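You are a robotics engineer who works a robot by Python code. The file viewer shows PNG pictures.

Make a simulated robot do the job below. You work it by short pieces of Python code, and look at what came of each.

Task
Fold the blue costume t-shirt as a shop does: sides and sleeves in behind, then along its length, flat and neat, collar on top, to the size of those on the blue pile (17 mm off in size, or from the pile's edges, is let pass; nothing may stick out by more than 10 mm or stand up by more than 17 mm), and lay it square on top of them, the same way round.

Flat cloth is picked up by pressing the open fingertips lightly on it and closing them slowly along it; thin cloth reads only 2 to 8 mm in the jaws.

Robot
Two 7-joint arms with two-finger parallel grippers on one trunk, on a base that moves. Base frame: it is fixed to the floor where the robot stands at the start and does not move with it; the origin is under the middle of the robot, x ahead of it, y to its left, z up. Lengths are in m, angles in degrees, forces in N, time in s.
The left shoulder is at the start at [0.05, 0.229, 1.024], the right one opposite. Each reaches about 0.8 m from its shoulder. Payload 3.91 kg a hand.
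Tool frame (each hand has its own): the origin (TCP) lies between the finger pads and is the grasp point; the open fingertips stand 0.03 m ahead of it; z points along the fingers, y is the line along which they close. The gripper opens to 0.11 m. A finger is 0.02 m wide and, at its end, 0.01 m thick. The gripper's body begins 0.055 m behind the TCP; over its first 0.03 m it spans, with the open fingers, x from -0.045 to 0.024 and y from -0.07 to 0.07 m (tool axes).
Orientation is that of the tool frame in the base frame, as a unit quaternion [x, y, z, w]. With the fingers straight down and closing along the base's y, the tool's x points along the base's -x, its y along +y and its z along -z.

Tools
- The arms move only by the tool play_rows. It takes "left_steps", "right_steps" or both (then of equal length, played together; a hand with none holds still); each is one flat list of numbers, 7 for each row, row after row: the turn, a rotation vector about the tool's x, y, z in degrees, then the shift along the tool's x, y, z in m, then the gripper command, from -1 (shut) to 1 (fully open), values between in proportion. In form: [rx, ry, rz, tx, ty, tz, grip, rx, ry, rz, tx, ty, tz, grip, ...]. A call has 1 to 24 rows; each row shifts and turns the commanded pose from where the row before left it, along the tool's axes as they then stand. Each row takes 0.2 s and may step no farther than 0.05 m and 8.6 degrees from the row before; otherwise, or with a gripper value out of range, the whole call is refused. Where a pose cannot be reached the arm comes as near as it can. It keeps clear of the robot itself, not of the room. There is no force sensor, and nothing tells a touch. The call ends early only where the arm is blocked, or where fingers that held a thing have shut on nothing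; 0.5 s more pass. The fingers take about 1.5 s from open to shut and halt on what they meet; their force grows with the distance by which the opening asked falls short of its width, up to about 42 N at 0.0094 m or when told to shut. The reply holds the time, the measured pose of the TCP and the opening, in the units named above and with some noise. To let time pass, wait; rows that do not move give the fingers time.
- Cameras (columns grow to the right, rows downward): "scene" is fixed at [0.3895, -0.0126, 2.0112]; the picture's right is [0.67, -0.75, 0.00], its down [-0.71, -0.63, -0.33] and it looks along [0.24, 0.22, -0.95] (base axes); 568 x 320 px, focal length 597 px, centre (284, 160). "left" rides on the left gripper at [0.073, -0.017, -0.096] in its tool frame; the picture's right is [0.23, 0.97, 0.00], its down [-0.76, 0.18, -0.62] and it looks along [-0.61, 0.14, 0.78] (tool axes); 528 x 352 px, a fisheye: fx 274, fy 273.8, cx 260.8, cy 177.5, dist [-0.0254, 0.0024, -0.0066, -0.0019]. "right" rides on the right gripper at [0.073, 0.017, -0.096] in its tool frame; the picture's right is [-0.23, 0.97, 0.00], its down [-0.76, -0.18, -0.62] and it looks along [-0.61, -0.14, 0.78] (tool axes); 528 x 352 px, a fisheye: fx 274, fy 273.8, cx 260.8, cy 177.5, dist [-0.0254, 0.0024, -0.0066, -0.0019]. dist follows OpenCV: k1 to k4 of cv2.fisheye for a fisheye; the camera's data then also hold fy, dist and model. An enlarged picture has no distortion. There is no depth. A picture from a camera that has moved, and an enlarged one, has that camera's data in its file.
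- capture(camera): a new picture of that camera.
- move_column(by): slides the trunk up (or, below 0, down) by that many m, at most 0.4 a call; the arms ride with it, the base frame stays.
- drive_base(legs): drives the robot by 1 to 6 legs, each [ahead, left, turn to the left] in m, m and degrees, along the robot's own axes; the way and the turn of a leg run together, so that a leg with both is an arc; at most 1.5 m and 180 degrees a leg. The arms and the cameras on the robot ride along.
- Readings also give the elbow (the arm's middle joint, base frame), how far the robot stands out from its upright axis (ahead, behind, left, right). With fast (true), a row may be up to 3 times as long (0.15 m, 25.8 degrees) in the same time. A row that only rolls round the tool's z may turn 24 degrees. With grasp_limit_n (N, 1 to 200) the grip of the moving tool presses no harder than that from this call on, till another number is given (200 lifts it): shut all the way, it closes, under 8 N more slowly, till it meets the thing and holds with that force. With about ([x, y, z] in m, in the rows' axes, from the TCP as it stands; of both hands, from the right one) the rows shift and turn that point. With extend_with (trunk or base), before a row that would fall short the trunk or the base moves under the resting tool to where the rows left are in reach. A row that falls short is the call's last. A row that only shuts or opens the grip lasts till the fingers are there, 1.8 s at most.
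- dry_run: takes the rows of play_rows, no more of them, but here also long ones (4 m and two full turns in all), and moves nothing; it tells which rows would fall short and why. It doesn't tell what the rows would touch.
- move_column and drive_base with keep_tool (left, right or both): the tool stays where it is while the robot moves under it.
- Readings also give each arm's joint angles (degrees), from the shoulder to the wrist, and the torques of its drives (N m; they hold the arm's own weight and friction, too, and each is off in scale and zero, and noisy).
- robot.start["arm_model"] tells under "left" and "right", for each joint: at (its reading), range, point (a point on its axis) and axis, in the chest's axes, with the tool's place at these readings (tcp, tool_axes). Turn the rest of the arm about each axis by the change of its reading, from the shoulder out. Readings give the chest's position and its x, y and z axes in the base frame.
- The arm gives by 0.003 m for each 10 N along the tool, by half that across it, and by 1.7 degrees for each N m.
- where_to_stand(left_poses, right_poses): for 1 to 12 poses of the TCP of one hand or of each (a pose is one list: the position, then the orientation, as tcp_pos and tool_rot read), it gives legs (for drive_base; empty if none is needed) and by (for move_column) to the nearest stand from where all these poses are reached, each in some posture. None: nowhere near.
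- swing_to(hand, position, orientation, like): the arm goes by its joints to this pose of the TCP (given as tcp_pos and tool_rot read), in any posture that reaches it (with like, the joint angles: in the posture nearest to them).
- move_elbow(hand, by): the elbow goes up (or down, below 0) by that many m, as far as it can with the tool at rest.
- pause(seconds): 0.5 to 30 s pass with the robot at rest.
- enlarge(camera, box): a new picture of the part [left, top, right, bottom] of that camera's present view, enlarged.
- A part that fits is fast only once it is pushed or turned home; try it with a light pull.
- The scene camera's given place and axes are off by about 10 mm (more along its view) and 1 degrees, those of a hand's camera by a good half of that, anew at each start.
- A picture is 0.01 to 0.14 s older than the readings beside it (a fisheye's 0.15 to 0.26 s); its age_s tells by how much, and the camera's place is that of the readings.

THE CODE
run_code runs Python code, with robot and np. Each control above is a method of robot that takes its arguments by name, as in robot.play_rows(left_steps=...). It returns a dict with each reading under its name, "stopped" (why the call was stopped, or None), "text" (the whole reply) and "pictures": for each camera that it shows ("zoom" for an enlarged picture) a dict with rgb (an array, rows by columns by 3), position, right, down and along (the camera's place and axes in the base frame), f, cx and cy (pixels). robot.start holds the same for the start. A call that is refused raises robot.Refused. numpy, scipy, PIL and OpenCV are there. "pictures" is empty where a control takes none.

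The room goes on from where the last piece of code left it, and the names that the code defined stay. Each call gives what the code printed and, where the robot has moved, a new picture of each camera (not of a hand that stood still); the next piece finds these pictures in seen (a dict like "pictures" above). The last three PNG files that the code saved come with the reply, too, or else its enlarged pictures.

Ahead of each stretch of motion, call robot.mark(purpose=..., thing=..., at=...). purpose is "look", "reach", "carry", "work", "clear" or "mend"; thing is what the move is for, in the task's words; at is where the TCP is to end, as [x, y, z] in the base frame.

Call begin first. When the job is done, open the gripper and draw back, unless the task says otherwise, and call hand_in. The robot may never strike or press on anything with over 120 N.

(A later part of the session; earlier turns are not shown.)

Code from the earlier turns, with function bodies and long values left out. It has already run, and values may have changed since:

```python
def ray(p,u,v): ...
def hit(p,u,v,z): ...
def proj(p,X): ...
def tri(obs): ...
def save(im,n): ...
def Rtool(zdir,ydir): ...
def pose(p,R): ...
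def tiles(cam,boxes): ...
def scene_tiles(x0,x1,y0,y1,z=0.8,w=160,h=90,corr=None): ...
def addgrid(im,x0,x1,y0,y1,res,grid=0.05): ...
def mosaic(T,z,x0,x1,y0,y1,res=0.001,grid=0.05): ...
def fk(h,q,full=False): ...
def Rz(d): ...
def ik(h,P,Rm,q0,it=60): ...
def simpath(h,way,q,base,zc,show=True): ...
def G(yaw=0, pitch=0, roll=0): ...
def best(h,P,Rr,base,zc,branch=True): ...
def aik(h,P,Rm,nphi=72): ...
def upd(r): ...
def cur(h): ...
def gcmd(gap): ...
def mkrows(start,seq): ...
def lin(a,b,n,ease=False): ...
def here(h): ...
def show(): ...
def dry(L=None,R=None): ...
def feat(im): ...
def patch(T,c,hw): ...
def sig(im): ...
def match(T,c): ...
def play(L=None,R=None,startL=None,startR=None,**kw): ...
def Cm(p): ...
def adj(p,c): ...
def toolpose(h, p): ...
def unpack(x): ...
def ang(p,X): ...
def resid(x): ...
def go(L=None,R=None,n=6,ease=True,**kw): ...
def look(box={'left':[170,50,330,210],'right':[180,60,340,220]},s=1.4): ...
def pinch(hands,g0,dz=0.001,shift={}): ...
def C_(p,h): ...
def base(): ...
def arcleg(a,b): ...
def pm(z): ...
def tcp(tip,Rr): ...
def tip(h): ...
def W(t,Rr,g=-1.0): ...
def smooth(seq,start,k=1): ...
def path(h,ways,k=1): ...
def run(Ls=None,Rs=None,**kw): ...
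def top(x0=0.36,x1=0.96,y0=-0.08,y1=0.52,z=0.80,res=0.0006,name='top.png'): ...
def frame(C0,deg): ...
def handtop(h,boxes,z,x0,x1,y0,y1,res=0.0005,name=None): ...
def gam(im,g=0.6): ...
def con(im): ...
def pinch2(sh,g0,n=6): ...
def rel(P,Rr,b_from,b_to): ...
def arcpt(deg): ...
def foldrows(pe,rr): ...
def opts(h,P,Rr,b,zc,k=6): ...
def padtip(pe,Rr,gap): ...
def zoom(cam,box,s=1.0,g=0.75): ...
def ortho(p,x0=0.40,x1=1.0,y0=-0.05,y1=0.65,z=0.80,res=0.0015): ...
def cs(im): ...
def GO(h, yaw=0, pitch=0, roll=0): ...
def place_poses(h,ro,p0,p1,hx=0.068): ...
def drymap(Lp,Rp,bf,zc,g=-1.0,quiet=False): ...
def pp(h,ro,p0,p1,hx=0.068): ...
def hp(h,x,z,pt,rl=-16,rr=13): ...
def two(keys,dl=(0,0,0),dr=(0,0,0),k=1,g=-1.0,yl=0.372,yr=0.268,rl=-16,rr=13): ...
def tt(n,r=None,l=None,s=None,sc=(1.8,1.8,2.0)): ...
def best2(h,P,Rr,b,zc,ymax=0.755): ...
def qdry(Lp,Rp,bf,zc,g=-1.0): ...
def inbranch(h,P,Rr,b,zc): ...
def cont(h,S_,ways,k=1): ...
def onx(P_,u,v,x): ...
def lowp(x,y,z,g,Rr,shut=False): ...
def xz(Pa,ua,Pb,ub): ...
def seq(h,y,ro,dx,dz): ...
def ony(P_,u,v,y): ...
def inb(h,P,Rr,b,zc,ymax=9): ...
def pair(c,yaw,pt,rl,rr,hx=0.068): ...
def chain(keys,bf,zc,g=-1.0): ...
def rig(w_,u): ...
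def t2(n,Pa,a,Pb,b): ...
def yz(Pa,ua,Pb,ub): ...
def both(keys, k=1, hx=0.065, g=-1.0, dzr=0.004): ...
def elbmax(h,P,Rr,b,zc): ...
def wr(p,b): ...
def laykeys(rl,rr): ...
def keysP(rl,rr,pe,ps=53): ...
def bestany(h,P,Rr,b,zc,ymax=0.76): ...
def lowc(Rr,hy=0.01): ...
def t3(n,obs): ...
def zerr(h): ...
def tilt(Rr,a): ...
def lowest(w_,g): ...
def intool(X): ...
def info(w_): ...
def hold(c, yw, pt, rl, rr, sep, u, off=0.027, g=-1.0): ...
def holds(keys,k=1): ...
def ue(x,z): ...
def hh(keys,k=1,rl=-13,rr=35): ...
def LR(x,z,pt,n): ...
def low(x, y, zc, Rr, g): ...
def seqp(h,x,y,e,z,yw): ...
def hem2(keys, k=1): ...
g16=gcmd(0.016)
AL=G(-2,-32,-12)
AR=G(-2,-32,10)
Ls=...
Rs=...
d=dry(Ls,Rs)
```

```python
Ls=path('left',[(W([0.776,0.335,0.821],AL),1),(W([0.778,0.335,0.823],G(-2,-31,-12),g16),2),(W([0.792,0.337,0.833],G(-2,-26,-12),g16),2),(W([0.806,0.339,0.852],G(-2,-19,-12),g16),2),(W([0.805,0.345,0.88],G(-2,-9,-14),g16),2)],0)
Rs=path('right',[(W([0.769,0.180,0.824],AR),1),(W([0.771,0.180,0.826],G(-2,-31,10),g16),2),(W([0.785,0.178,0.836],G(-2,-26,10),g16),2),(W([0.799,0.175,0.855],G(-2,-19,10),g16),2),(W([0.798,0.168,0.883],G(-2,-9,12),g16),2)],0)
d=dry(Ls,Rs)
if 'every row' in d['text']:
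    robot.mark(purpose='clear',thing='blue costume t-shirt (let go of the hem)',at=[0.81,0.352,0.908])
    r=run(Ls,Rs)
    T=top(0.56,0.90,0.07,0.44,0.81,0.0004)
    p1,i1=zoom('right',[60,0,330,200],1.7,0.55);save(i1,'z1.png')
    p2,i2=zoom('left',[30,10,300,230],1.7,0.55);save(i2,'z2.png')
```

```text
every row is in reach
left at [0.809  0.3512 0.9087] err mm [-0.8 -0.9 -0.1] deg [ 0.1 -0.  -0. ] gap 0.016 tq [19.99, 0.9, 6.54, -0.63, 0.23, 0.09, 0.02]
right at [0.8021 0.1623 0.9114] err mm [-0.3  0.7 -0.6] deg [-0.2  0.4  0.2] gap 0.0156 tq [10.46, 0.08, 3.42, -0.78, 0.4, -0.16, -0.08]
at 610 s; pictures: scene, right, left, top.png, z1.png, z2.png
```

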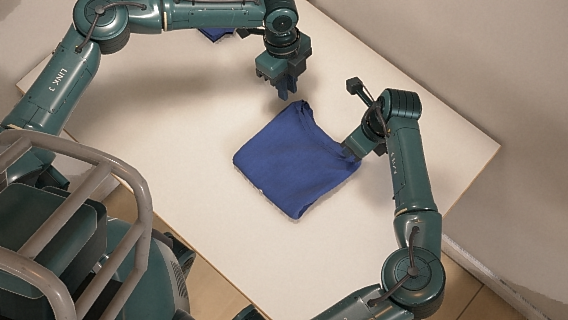

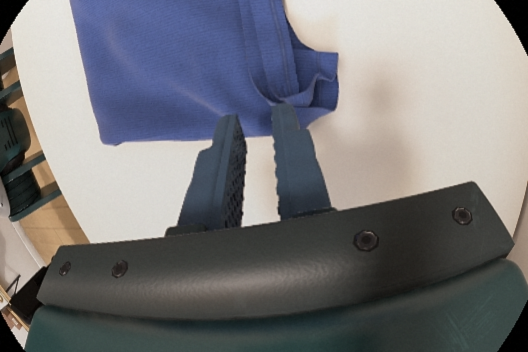

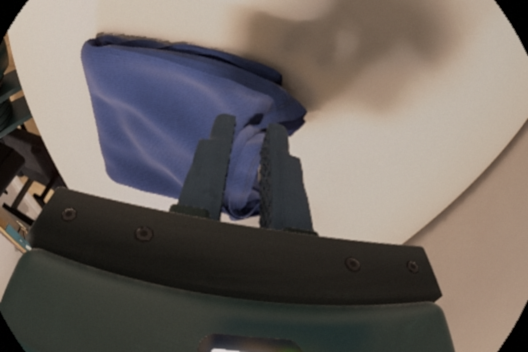

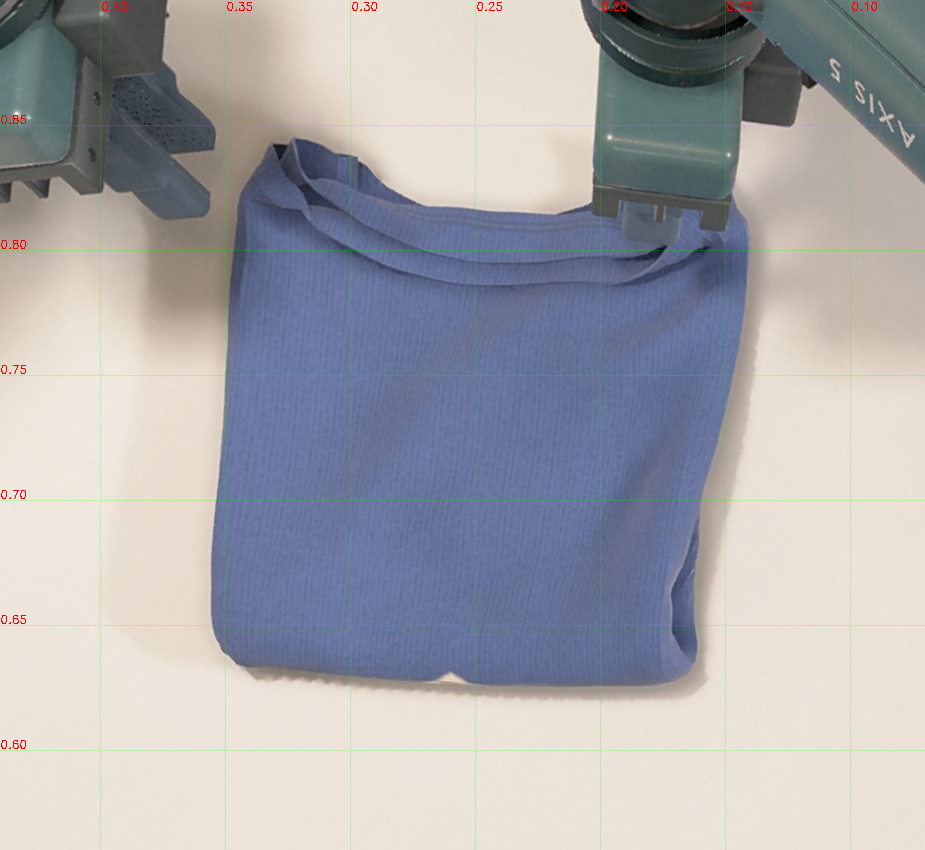

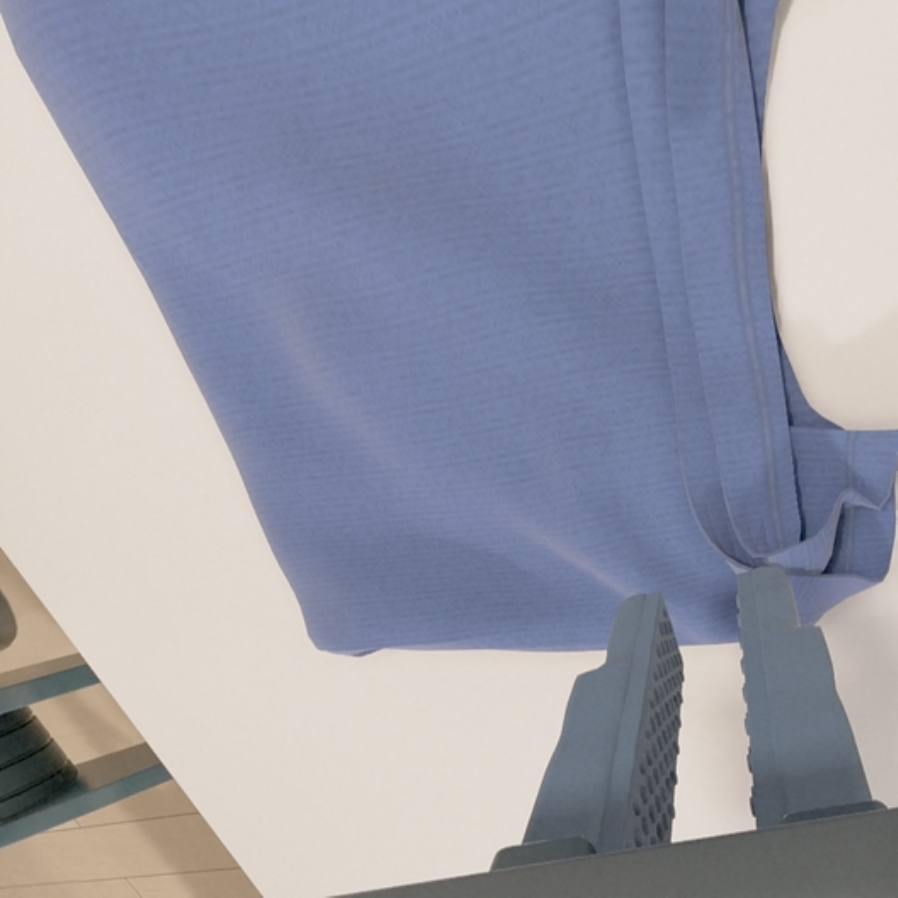

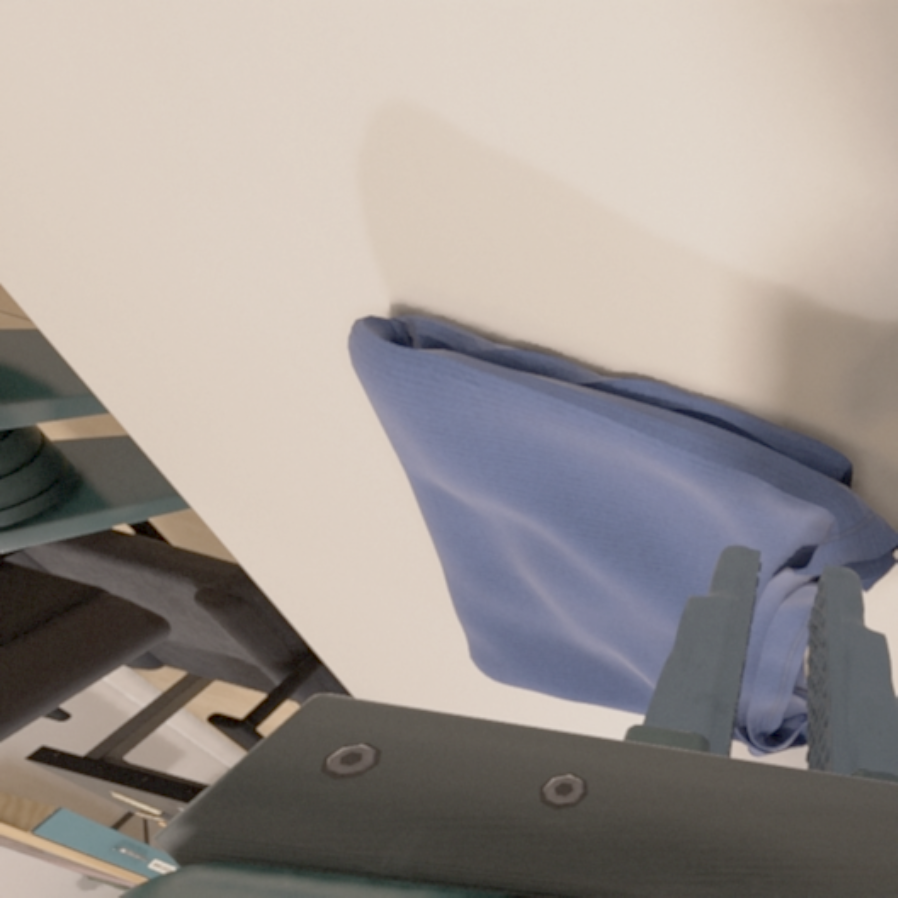

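```python
p1,i1=zoom('right',[215,0,365,150],1.7,0.55);save(i1,'z1.png')
p2,i2=zoom('left',[215,55,335,225],1.7,0.5);save(i2,'z2.png')
p3,i3=zoom('scene',[280,90,375,185],2.2,0.55);save(i3,'z3.png')
PR,PL,PS=C_(p1,'right'),C_(p2,'left'),C_(p3,'scene')
```

```text
at 610 s; pictures: z1.png, z2.png, z3.png
```

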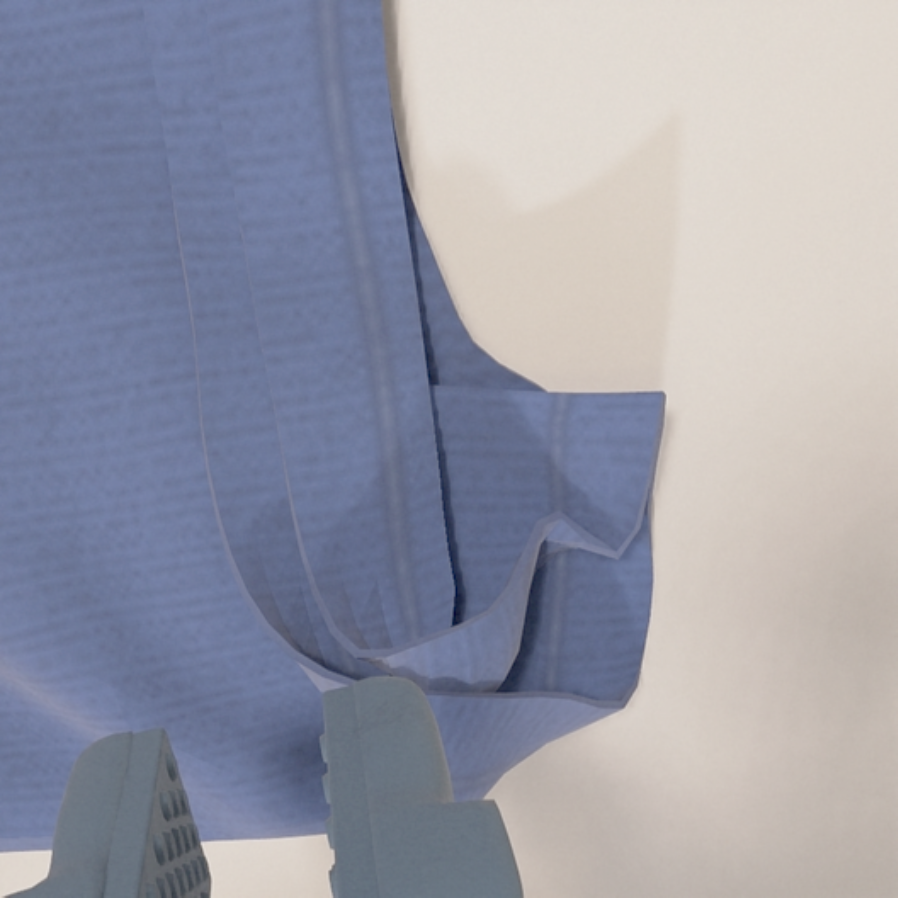

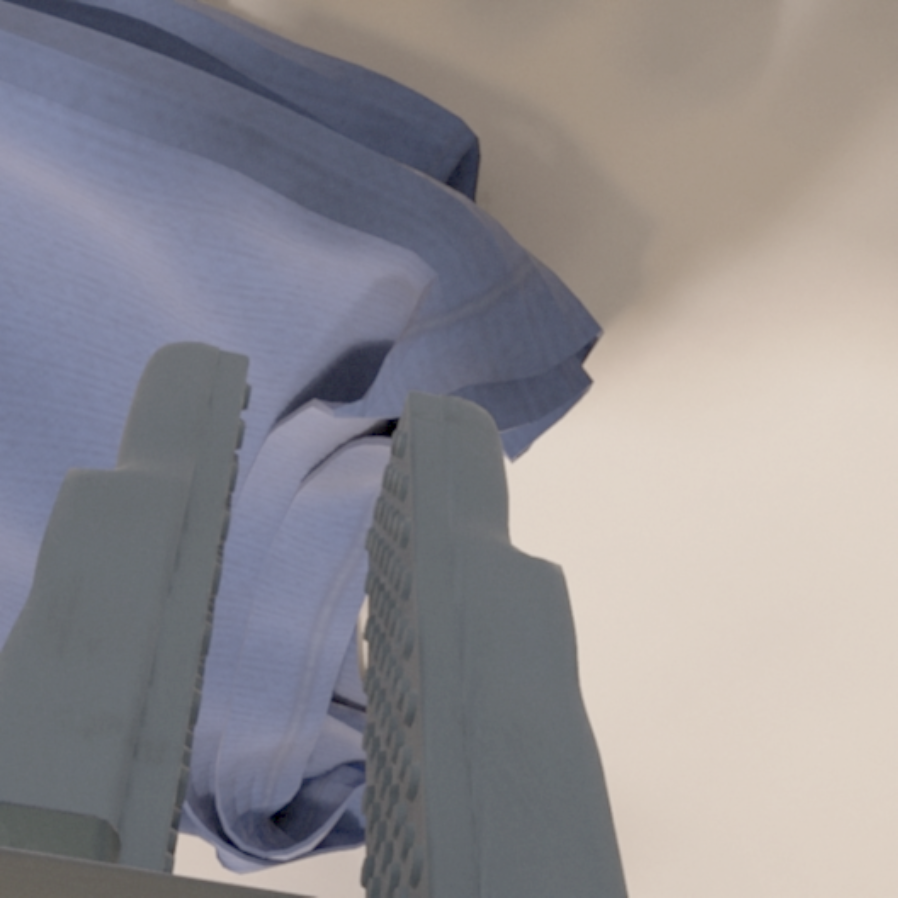

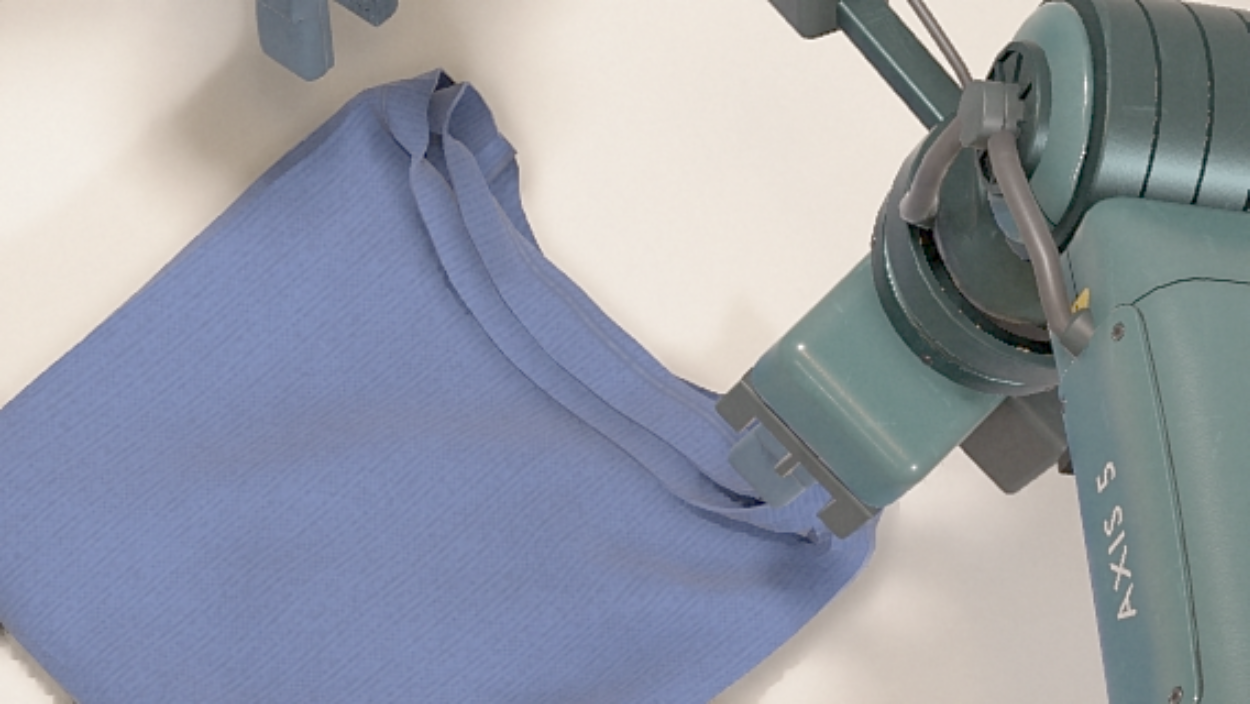

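```python
t3('L outer corner',[(PL,(600,330),1.7),(PS,(442,70),2.2)])
t3('L inner-layer corner',[(PL,(590,382),1.7),(PS,(466,83),2.2)])
t3('L flap inner',[(PL,(513,460),1.7),(PS,(515,152),2.2)])
t3('L front hem kink',[(PL,(315,402),1.7),(PS,(415,160),2.2)])
t3('R front kink',[(PR,(300,665),1.7),(PS,(690,503),2.2)])
t3('R back kink',[(PR,(360,655),1.7),(PL,(260,850),1.7)])
def xz2(Pa,ua,Pb,ub):
    A=[];b_=[]
    for P_,u in ((Pa,ua),(Pb,ub)):
        d=ray(P_,*u);n=np.array([-d[2],d[0]]);A.append(n);b_.append(n@P_['position'][[0,2]])
    X=np.linalg.solve(A,b_);return X.round(4),onx(Pa,*ua,X[0])[1],onx(Pb,*ub,X[0])[1]
print(PR['position'],PL['position'])
print('front edge',xz2(PR,(190/1.7,300/1.7),PS,(600/2.2,432/2.2)))
print('back edge',xz2(PR,(255/1.7,300/1.7),PS,(612/2.2,402/2.2)))
print('bend',xz2(PR,(420/1.7,300/1.7),PS,(660/2.2,372/2.2)))
for n,uv in (('R flap inner',(663,393)),('R flap outer',(628,705)),('R edge',(300,835)),('collar',(470,340))): print(n,[hit(PR,uv[0]/1.7,uv[1]/1.7,z).round(4) for z in (0.803,0.813)])
print('L shoulder',[hit(PL,478/1.7,140/1.7,z).round(4) for z in (0.80,0.805,0.81)])
```

```text
L outer corner [0.8374 0.3282 0.8214] [array([3.3, 2.6]), array([-1.3,  1. ])]
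L inner-layer corner [0.8386 0.3198 0.8228] [array([2.6, 2. ]), array([-1.1,  0.8])]
L flap inner [0.8327 0.2961 0.8181] [array([3.6, 2.8]), array([-1.7,  1.2])]
L front hem kink [0.8023 0.3118 0.8377] [array([11.6, 10.1]), array([-5.4,  3. ])]
R front kink [0.7865 0.1787 0.8285] [array([-26.5, -28.7]), array([15.1,  2.5])]
R back kink [0.8039 0.1712 0.8327] [array([11.4, -4.1]), array([-7.1, -0.4])]
[0.83465112 0.20242721 1.00821022] [0.81470769 0.44606396 0.98756718]
front edge (array([0.7852, 0.8157]), np.float64(0.22), np.float64(0.2217))
back edge (array([0.7942, 0.8163]), np.float64(0.2176), np.float64(0.2249))
bend (array([0.8148, 0.8032]), np.float64(0.2123), np.float64(0.2231))
R flap inner [array([0.846 , 0.1922, 0.803 ]), array([0.8455, 0.1927, 0.813 ])]
R flap outer [array([0.8359, 0.1489, 0.803 ]), array([0.8358, 0.1515, 0.813 ])]
R edge [array([0.778 , 0.1372, 0.803 ]), array([0.7807, 0.1404, 0.813 ])]
collar [array([0.8208, 0.2056, 0.803 ]), array([0.8215, 0.2055, 0.813 ])]
L shoulder [array([0.8112, 0.3397, 0.8   ]), array([0.8112, 0.3426, 0.805 ]), array([0.8113, 0.3454, 0.81  ])]
at 610 s; pictures: none, as the robot has not moved
```

```python
UL=G(-2,0,-7)
Ls=path('left',[(low(0.785,0.275,0.865,G(-2,-3,-10),0.014),3),(low(0.7785,0.248,0.835,UL,0.014),3),(low(0.7785,0.247,0.815,UL,0.014),2),(low(0.7785,0.247,0.8045,UL,0.014),2)],1)
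Rs=path('right',[(W([0.825,0.115,0.875],G(-2,-3,14),-1.0),4),(W([0.84,0.105,0.865],G(-2,0,14),-1.0),3),(W([0.84,0.105,0.865],G(-2,0,14),-1.0),3)],1)
d=dry(Ls,Rs)
if 'every row' in d['text']:
    robot.mark(purpose='mend',thing='blue costume t-shirt (unroll the flipped hem)',at=[0.7785,0.251,0.835])
    r=run(Ls,Rs)
    p2,i2=zoom('left',[170,40,340,210],1.7,0.5);save(i2,'z2.png')
    p1,i1=zoom('right',[90,0,290,120],1.7,0.55);save(i1,'z1.png')
```

```text
every row is in reach
left at [0.7777 0.2502 0.8355] err mm [-0.9 -0.5  0. ] deg [-0.1  0.3  0.1] gap 0.0129 tq [18.31, 0.16, 6.14, -0.68, 0.06, 0.13, 0.04]
right at [0.8392 0.0978 0.8935] err mm [-0.5  0.1 -0.6] deg [ 0.1 -0.   0.1] gap 0.0 tq [10.33, -0.36, 3.33, -1.12, 0.36, -0.19, -0.19]
at 612 s; pictures: scene, right, left, z2.png, z1.png
```

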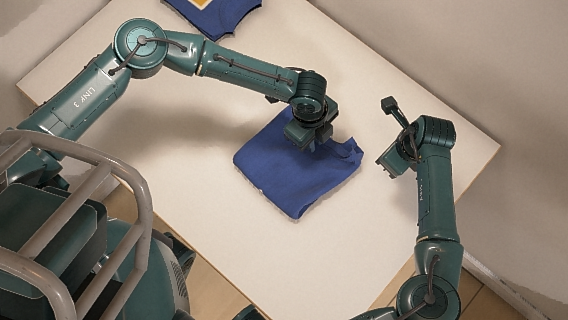

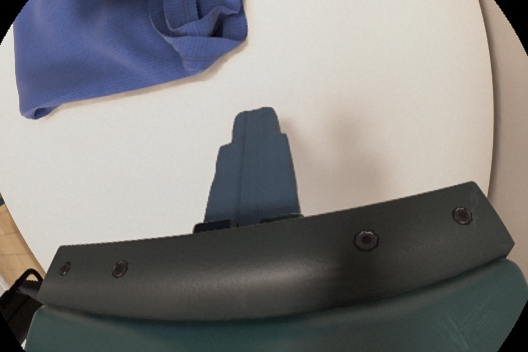

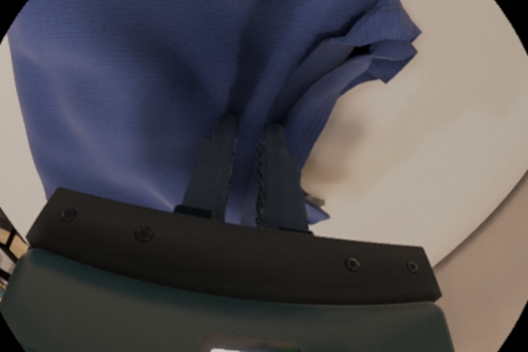

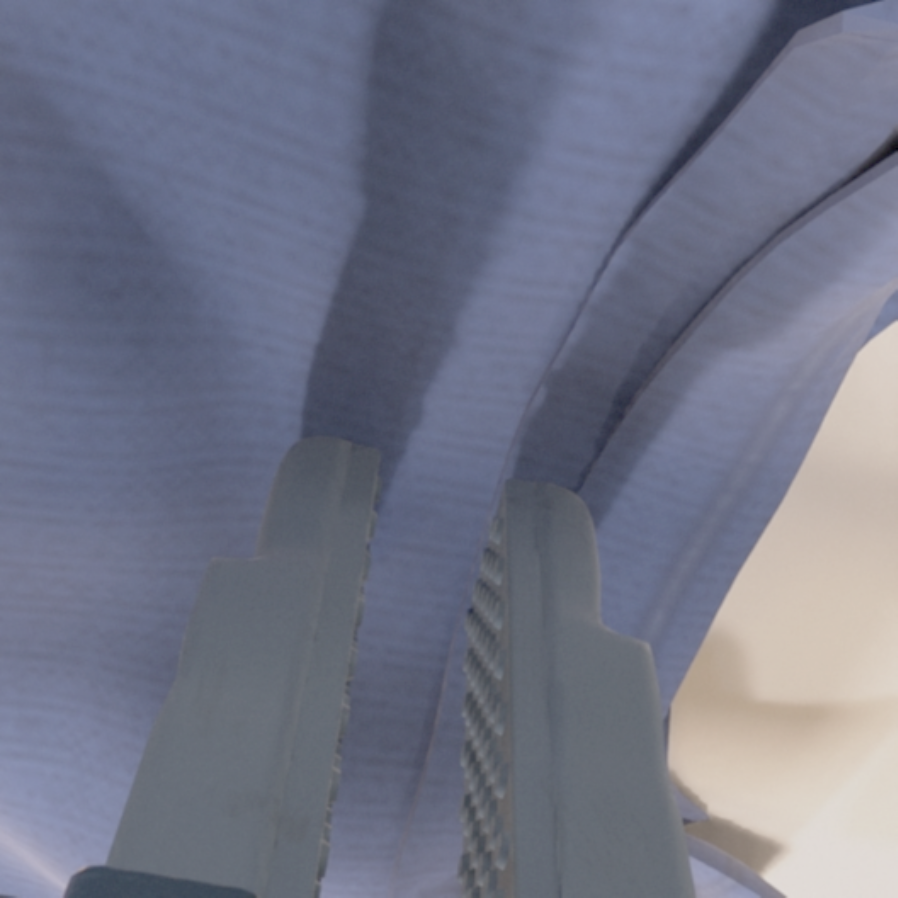

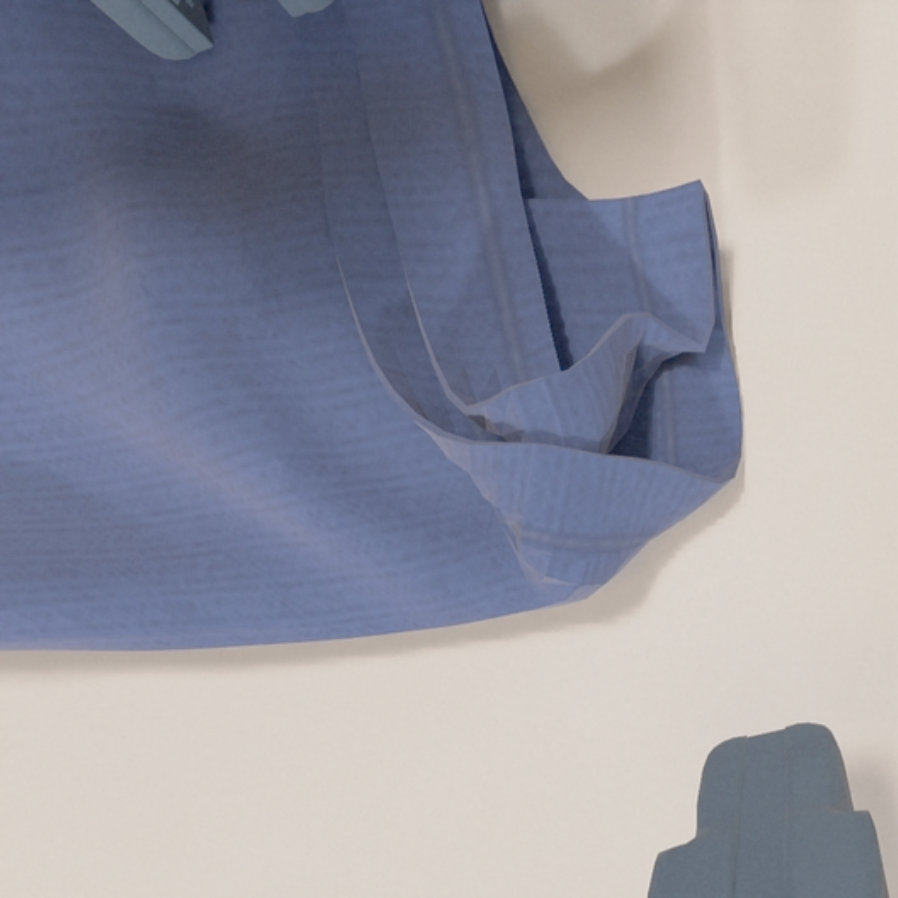

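```python
Ls=path('left',[(low(0.7785,0.247,0.8027,UL,0.014),1),(low(0.7785+0.016,0.247,0.8027,UL,0.046),6)],0)
r=run(Ls,None)
p2,i2=zoom('left',[170,20,400,230],1.7,0.5);save(i2,'z2.png')
p1,i1=zoom('right',[90,0,290,120],1.7,0.55);save(i1,'z1.png')
```

```text
left at [0.7935 0.2499 0.8342] err mm [-1.1 -0.8  0.5] deg [-0.1  0.4  0.3] gap 0.046 tq [17.42, 0.25, 5.62, -1.05, 0.03, 0.16, -0.09]
at 614 s; pictures: scene, left, z2.png, z1.png
```

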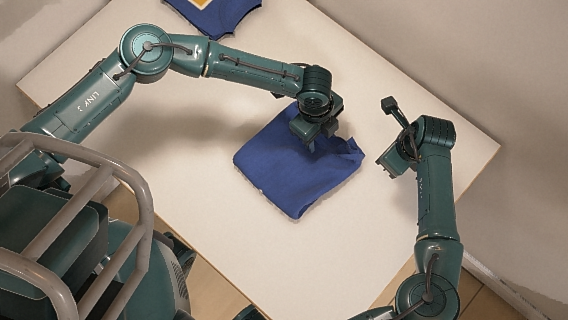

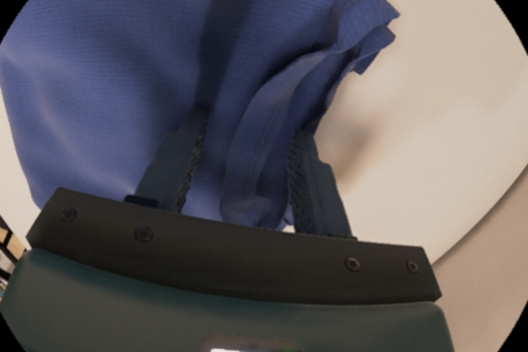

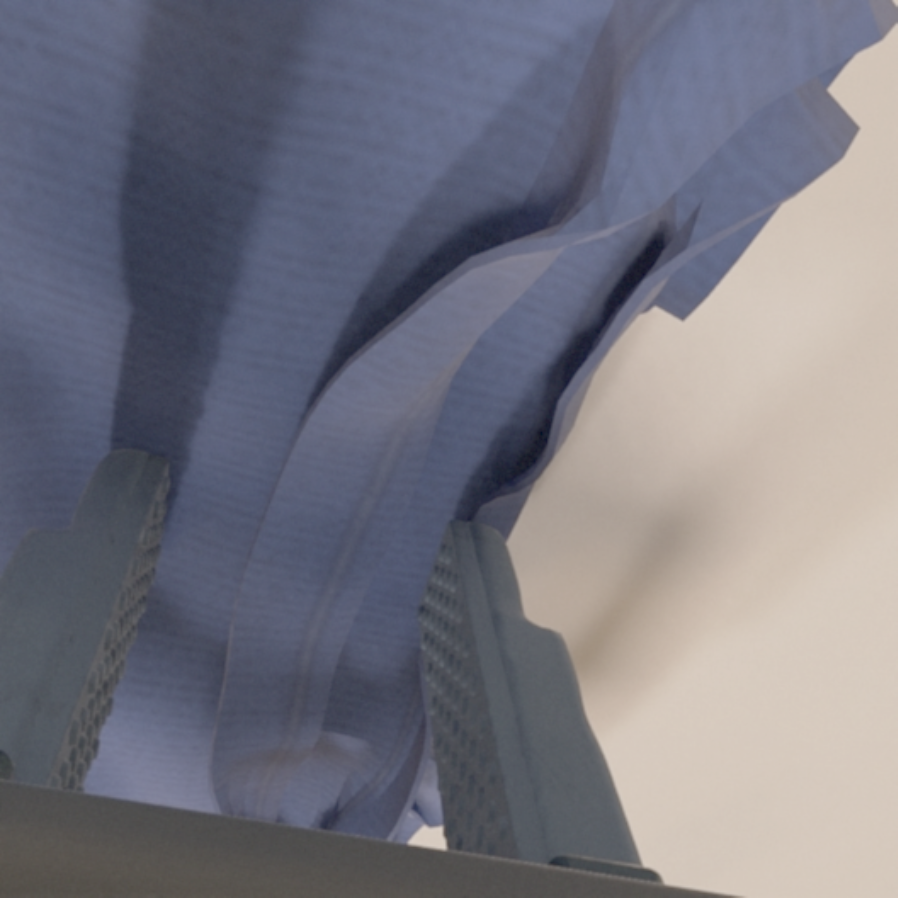

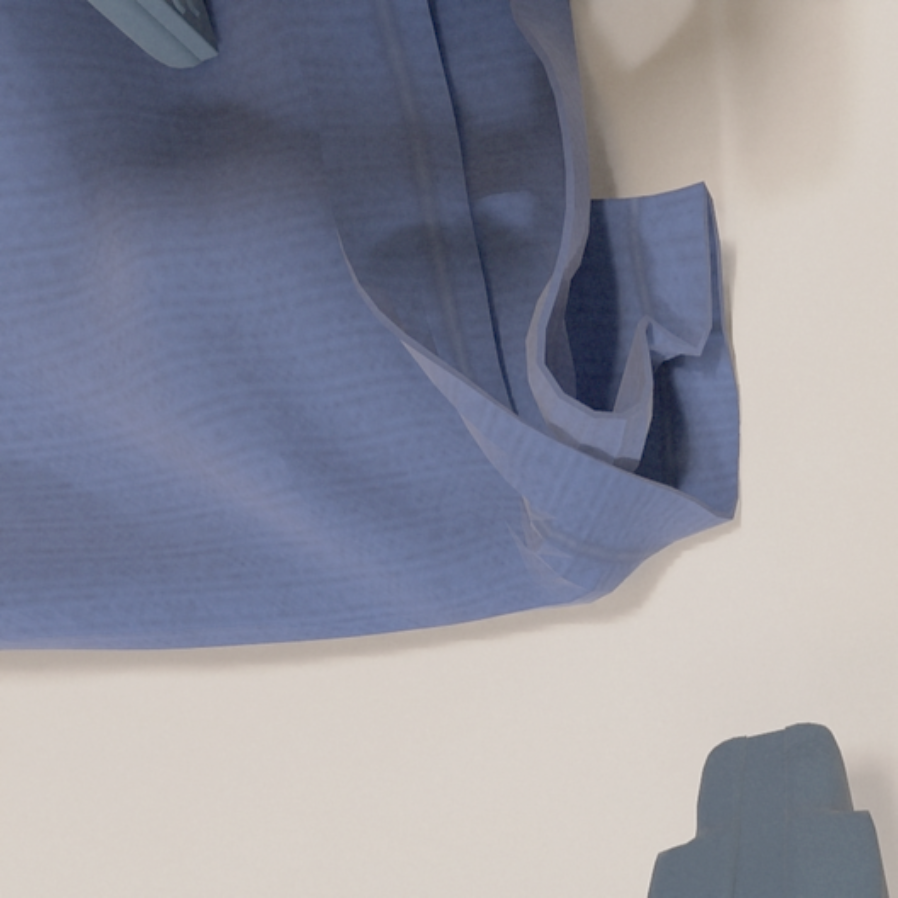

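```python
UL2=G(-2,-1.5,-7)
Ls=path('left',[(low(0.7785+0.034,0.247,0.8005,UL2,0.082),6)],0)
r=run(Ls,None)
p2,i2=zoom('left',[130,0,420,240],1.7,0.5);save(i2,'z2.png')
p1,i1=zoom('right',[90,0,290,120],1.7,0.55);save(i1,'z1.png')
```

```text
left at [0.8122 0.2501 0.8329] err mm [-1.2 -0.5  0.1] deg [-0.2  0.2  0. ] gap 0.0817 tq [18.0, 0.21, 4.91, -0.75, -0.05, 0.4, -0.01]
at 616 s; pictures: scene, left, z2.png, z1.png
```

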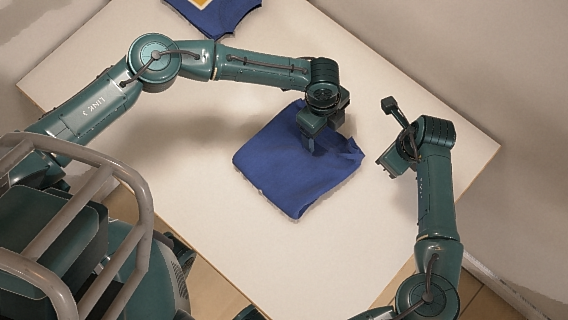

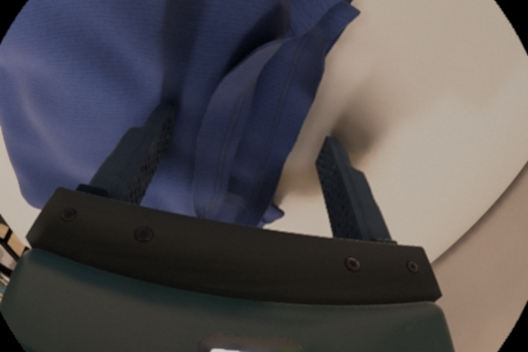

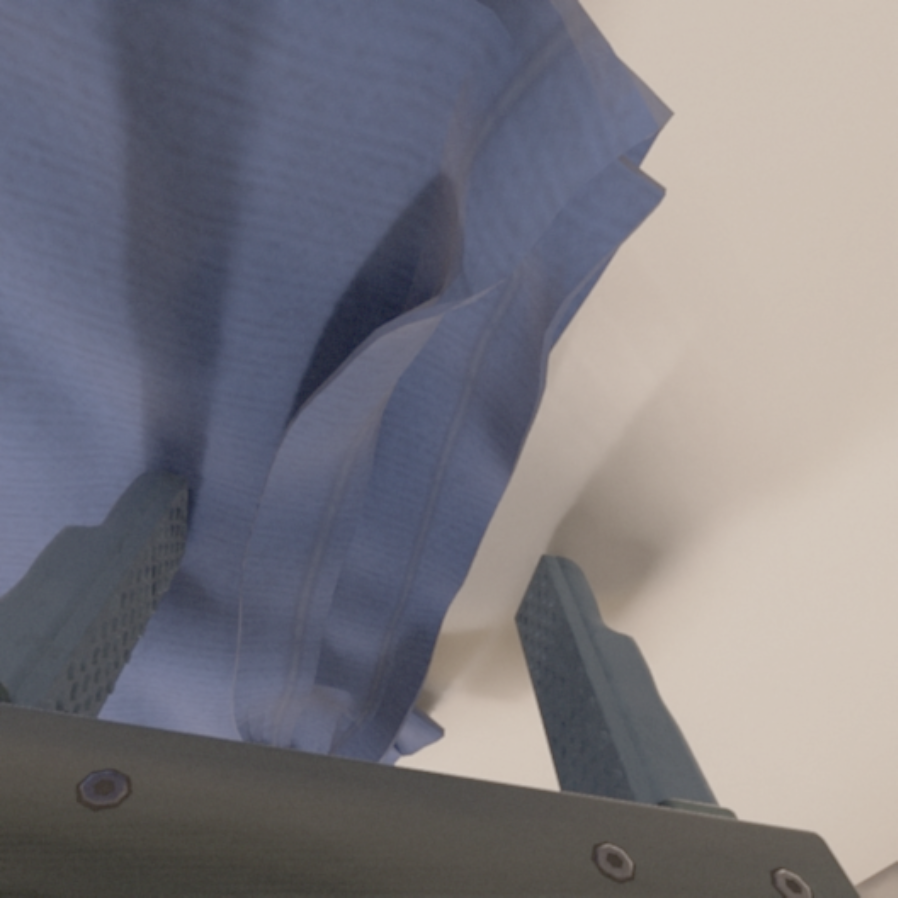

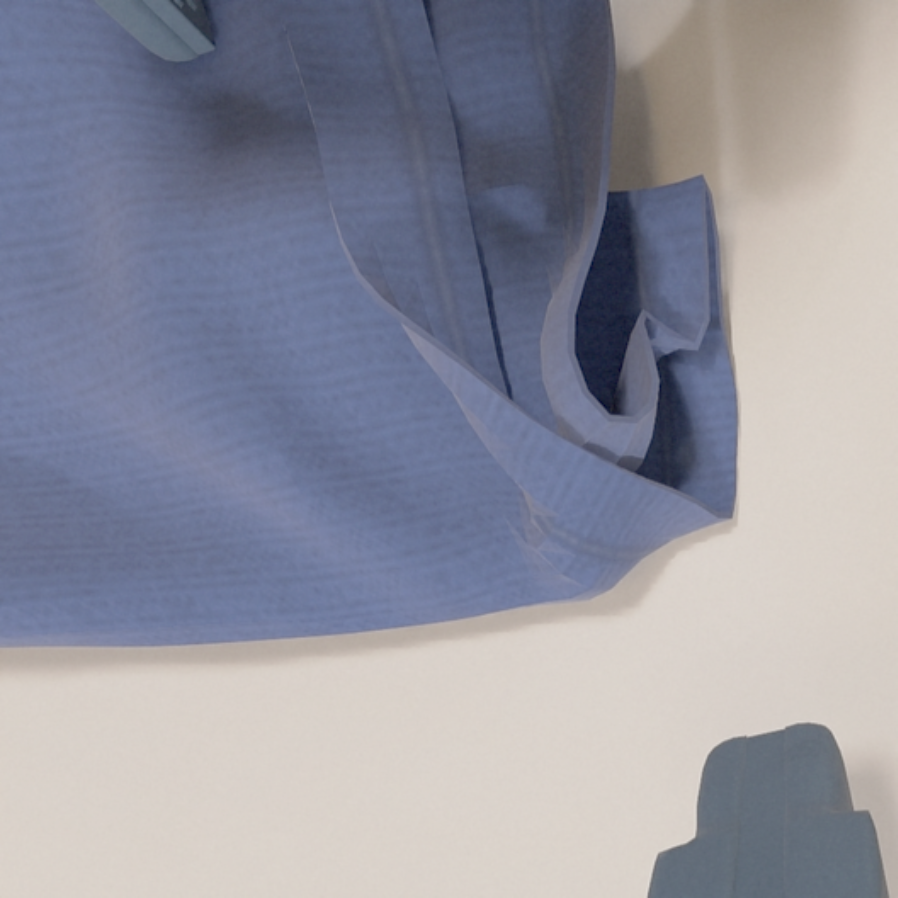

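```python
Ls=path('left',[(low(0.8125,0.247,0.822,UL,0.082),2),(low(0.767,0.25,0.826,UL,0.014),6),(low(0.764,0.25,0.812,UL,0.014),2),(low(0.764,0.25,0.8028,UL,0.014),2)],0)
r=run(Ls,None);print(zerr('left'))
p2,i2=zoom('left',[170,20,400,230],1.7,0.5);save(i2,'z1.png')
Ls=path('left',[(low(0.764+0.018,0.25,0.8025,UL,0.05),7)],0)
r=run(Ls,None)
p2,i2=zoom('left',[170,20,400,230],1.7,0.5);save(i2,'z2.png')
```

```text
left at [0.7633 0.2534 0.8353] err mm [-0.8 -0.3  1.5] deg [ 0.1 -0.   0.1] gap 0.0137 tq [15.62, 0.11, 5.53, -0.89, 0.0, 0.17, -0.07]
[-0.8 -0.3  1.5]
left at [0.7814 0.2535 0.8349] err mm [-0.7 -0.2  1.4] deg [-0.1  0.4  0.1] gap 0.0502 tq [16.67, 0.42, 5.08, -0.99, -0.08, 0.32, -0.09]
at 621 s; pictures: scene, left, z1.png, z2.png
```

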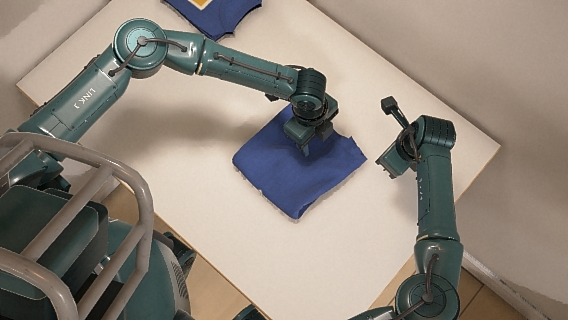

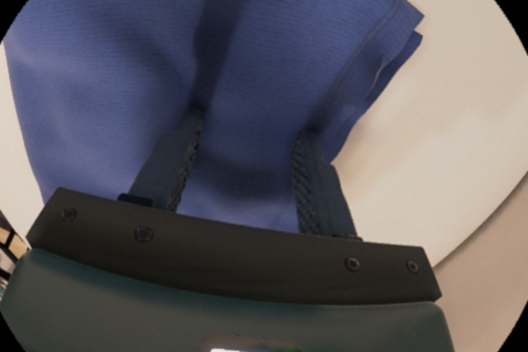

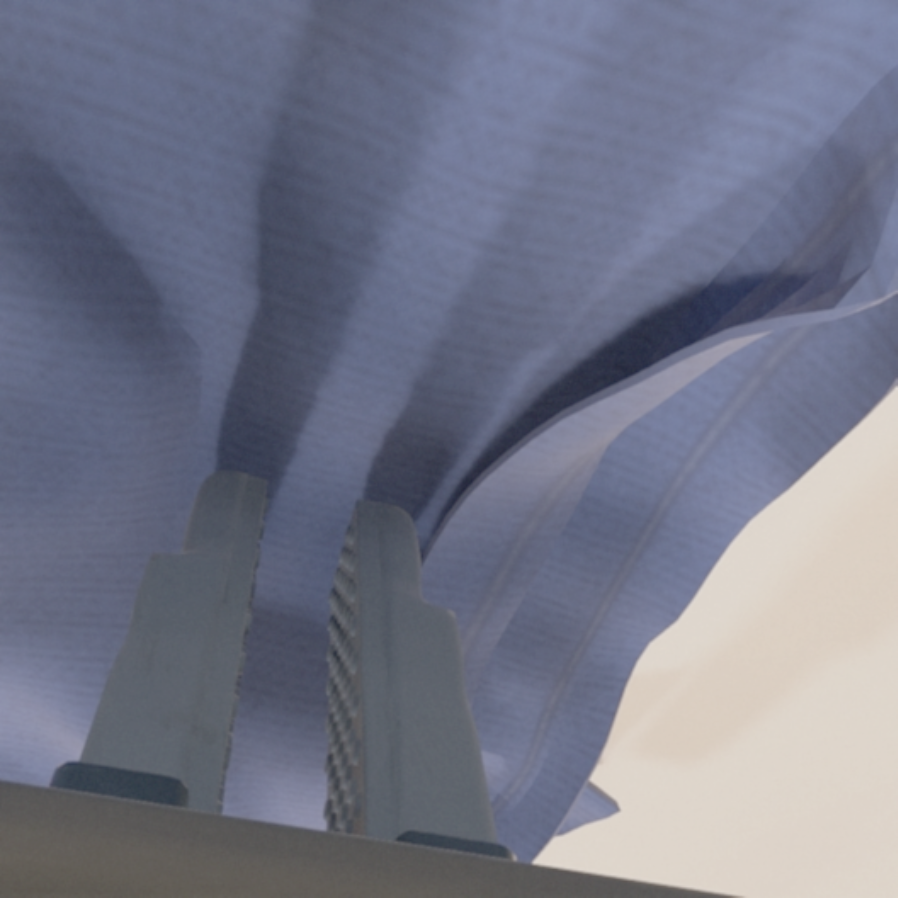

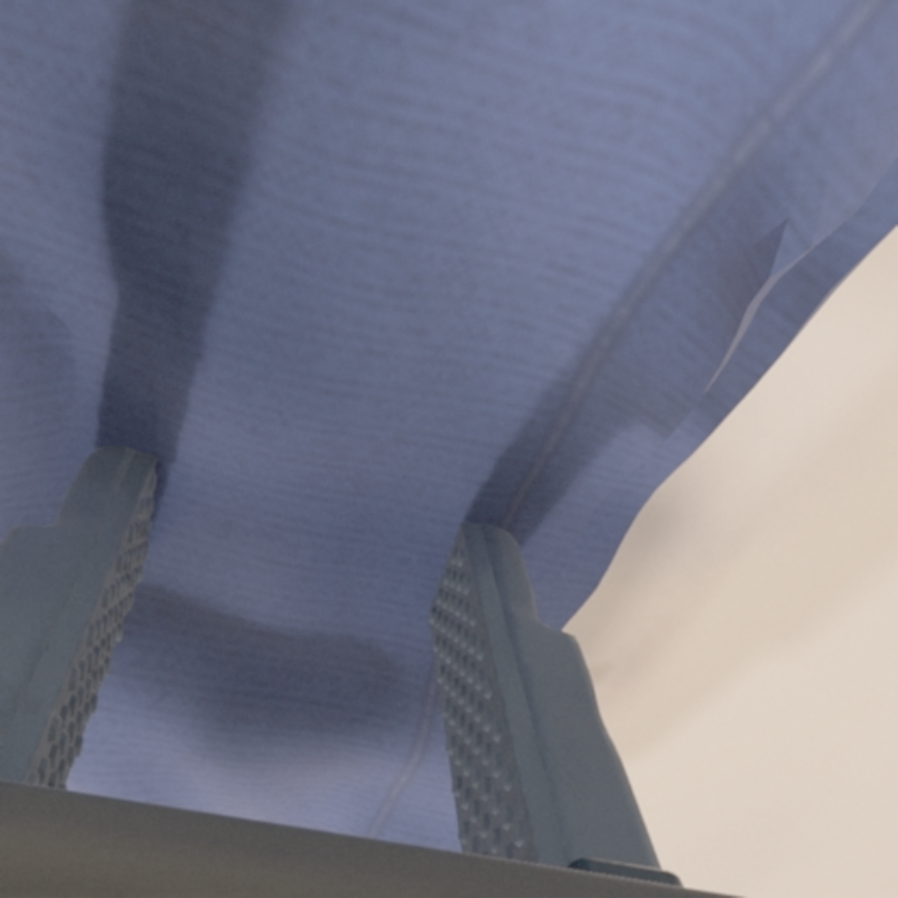

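```python
Ls=path('left',[(low(0.782,0.25,0.825,UL,0.05),2),(W([0.80,0.28,0.85],G(-2,0,-9),gcmd(0.035)),2),(W([0.865,0.345,0.86],G(-2,4,-12),-1.0),4)],1)
d=dry(Ls,None)
if 'every row' in d['text']:
    robot.mark(purpose='mend',thing='blue costume t-shirt (push the hem back level with the shoulders)',at=[0.863,0.351,0.889])
    r=run(Ls,None)
    T=top(0.56,0.90,0.07,0.44,0.81,0.0004)
    p2,i2=zoom('left',[20,20,290,250],1.7,0.5);save(i2,'z2.png')
    p1,i1=zoom('right',[0,0,290,140],1.9,0.55);save(i1,'z1.png')
```

```text
every row is in reach
left at [0.862  0.3511 0.8894] err mm [-1.2 -0.2  0.1] deg [-0.1  0.   0. ] gap 0.0 tq [19.83, 0.99, 5.84, -0.98, 0.18, 0.27, 0.03]
at 623 s; pictures: scene, left, top.png, z2.png, z1.png
```

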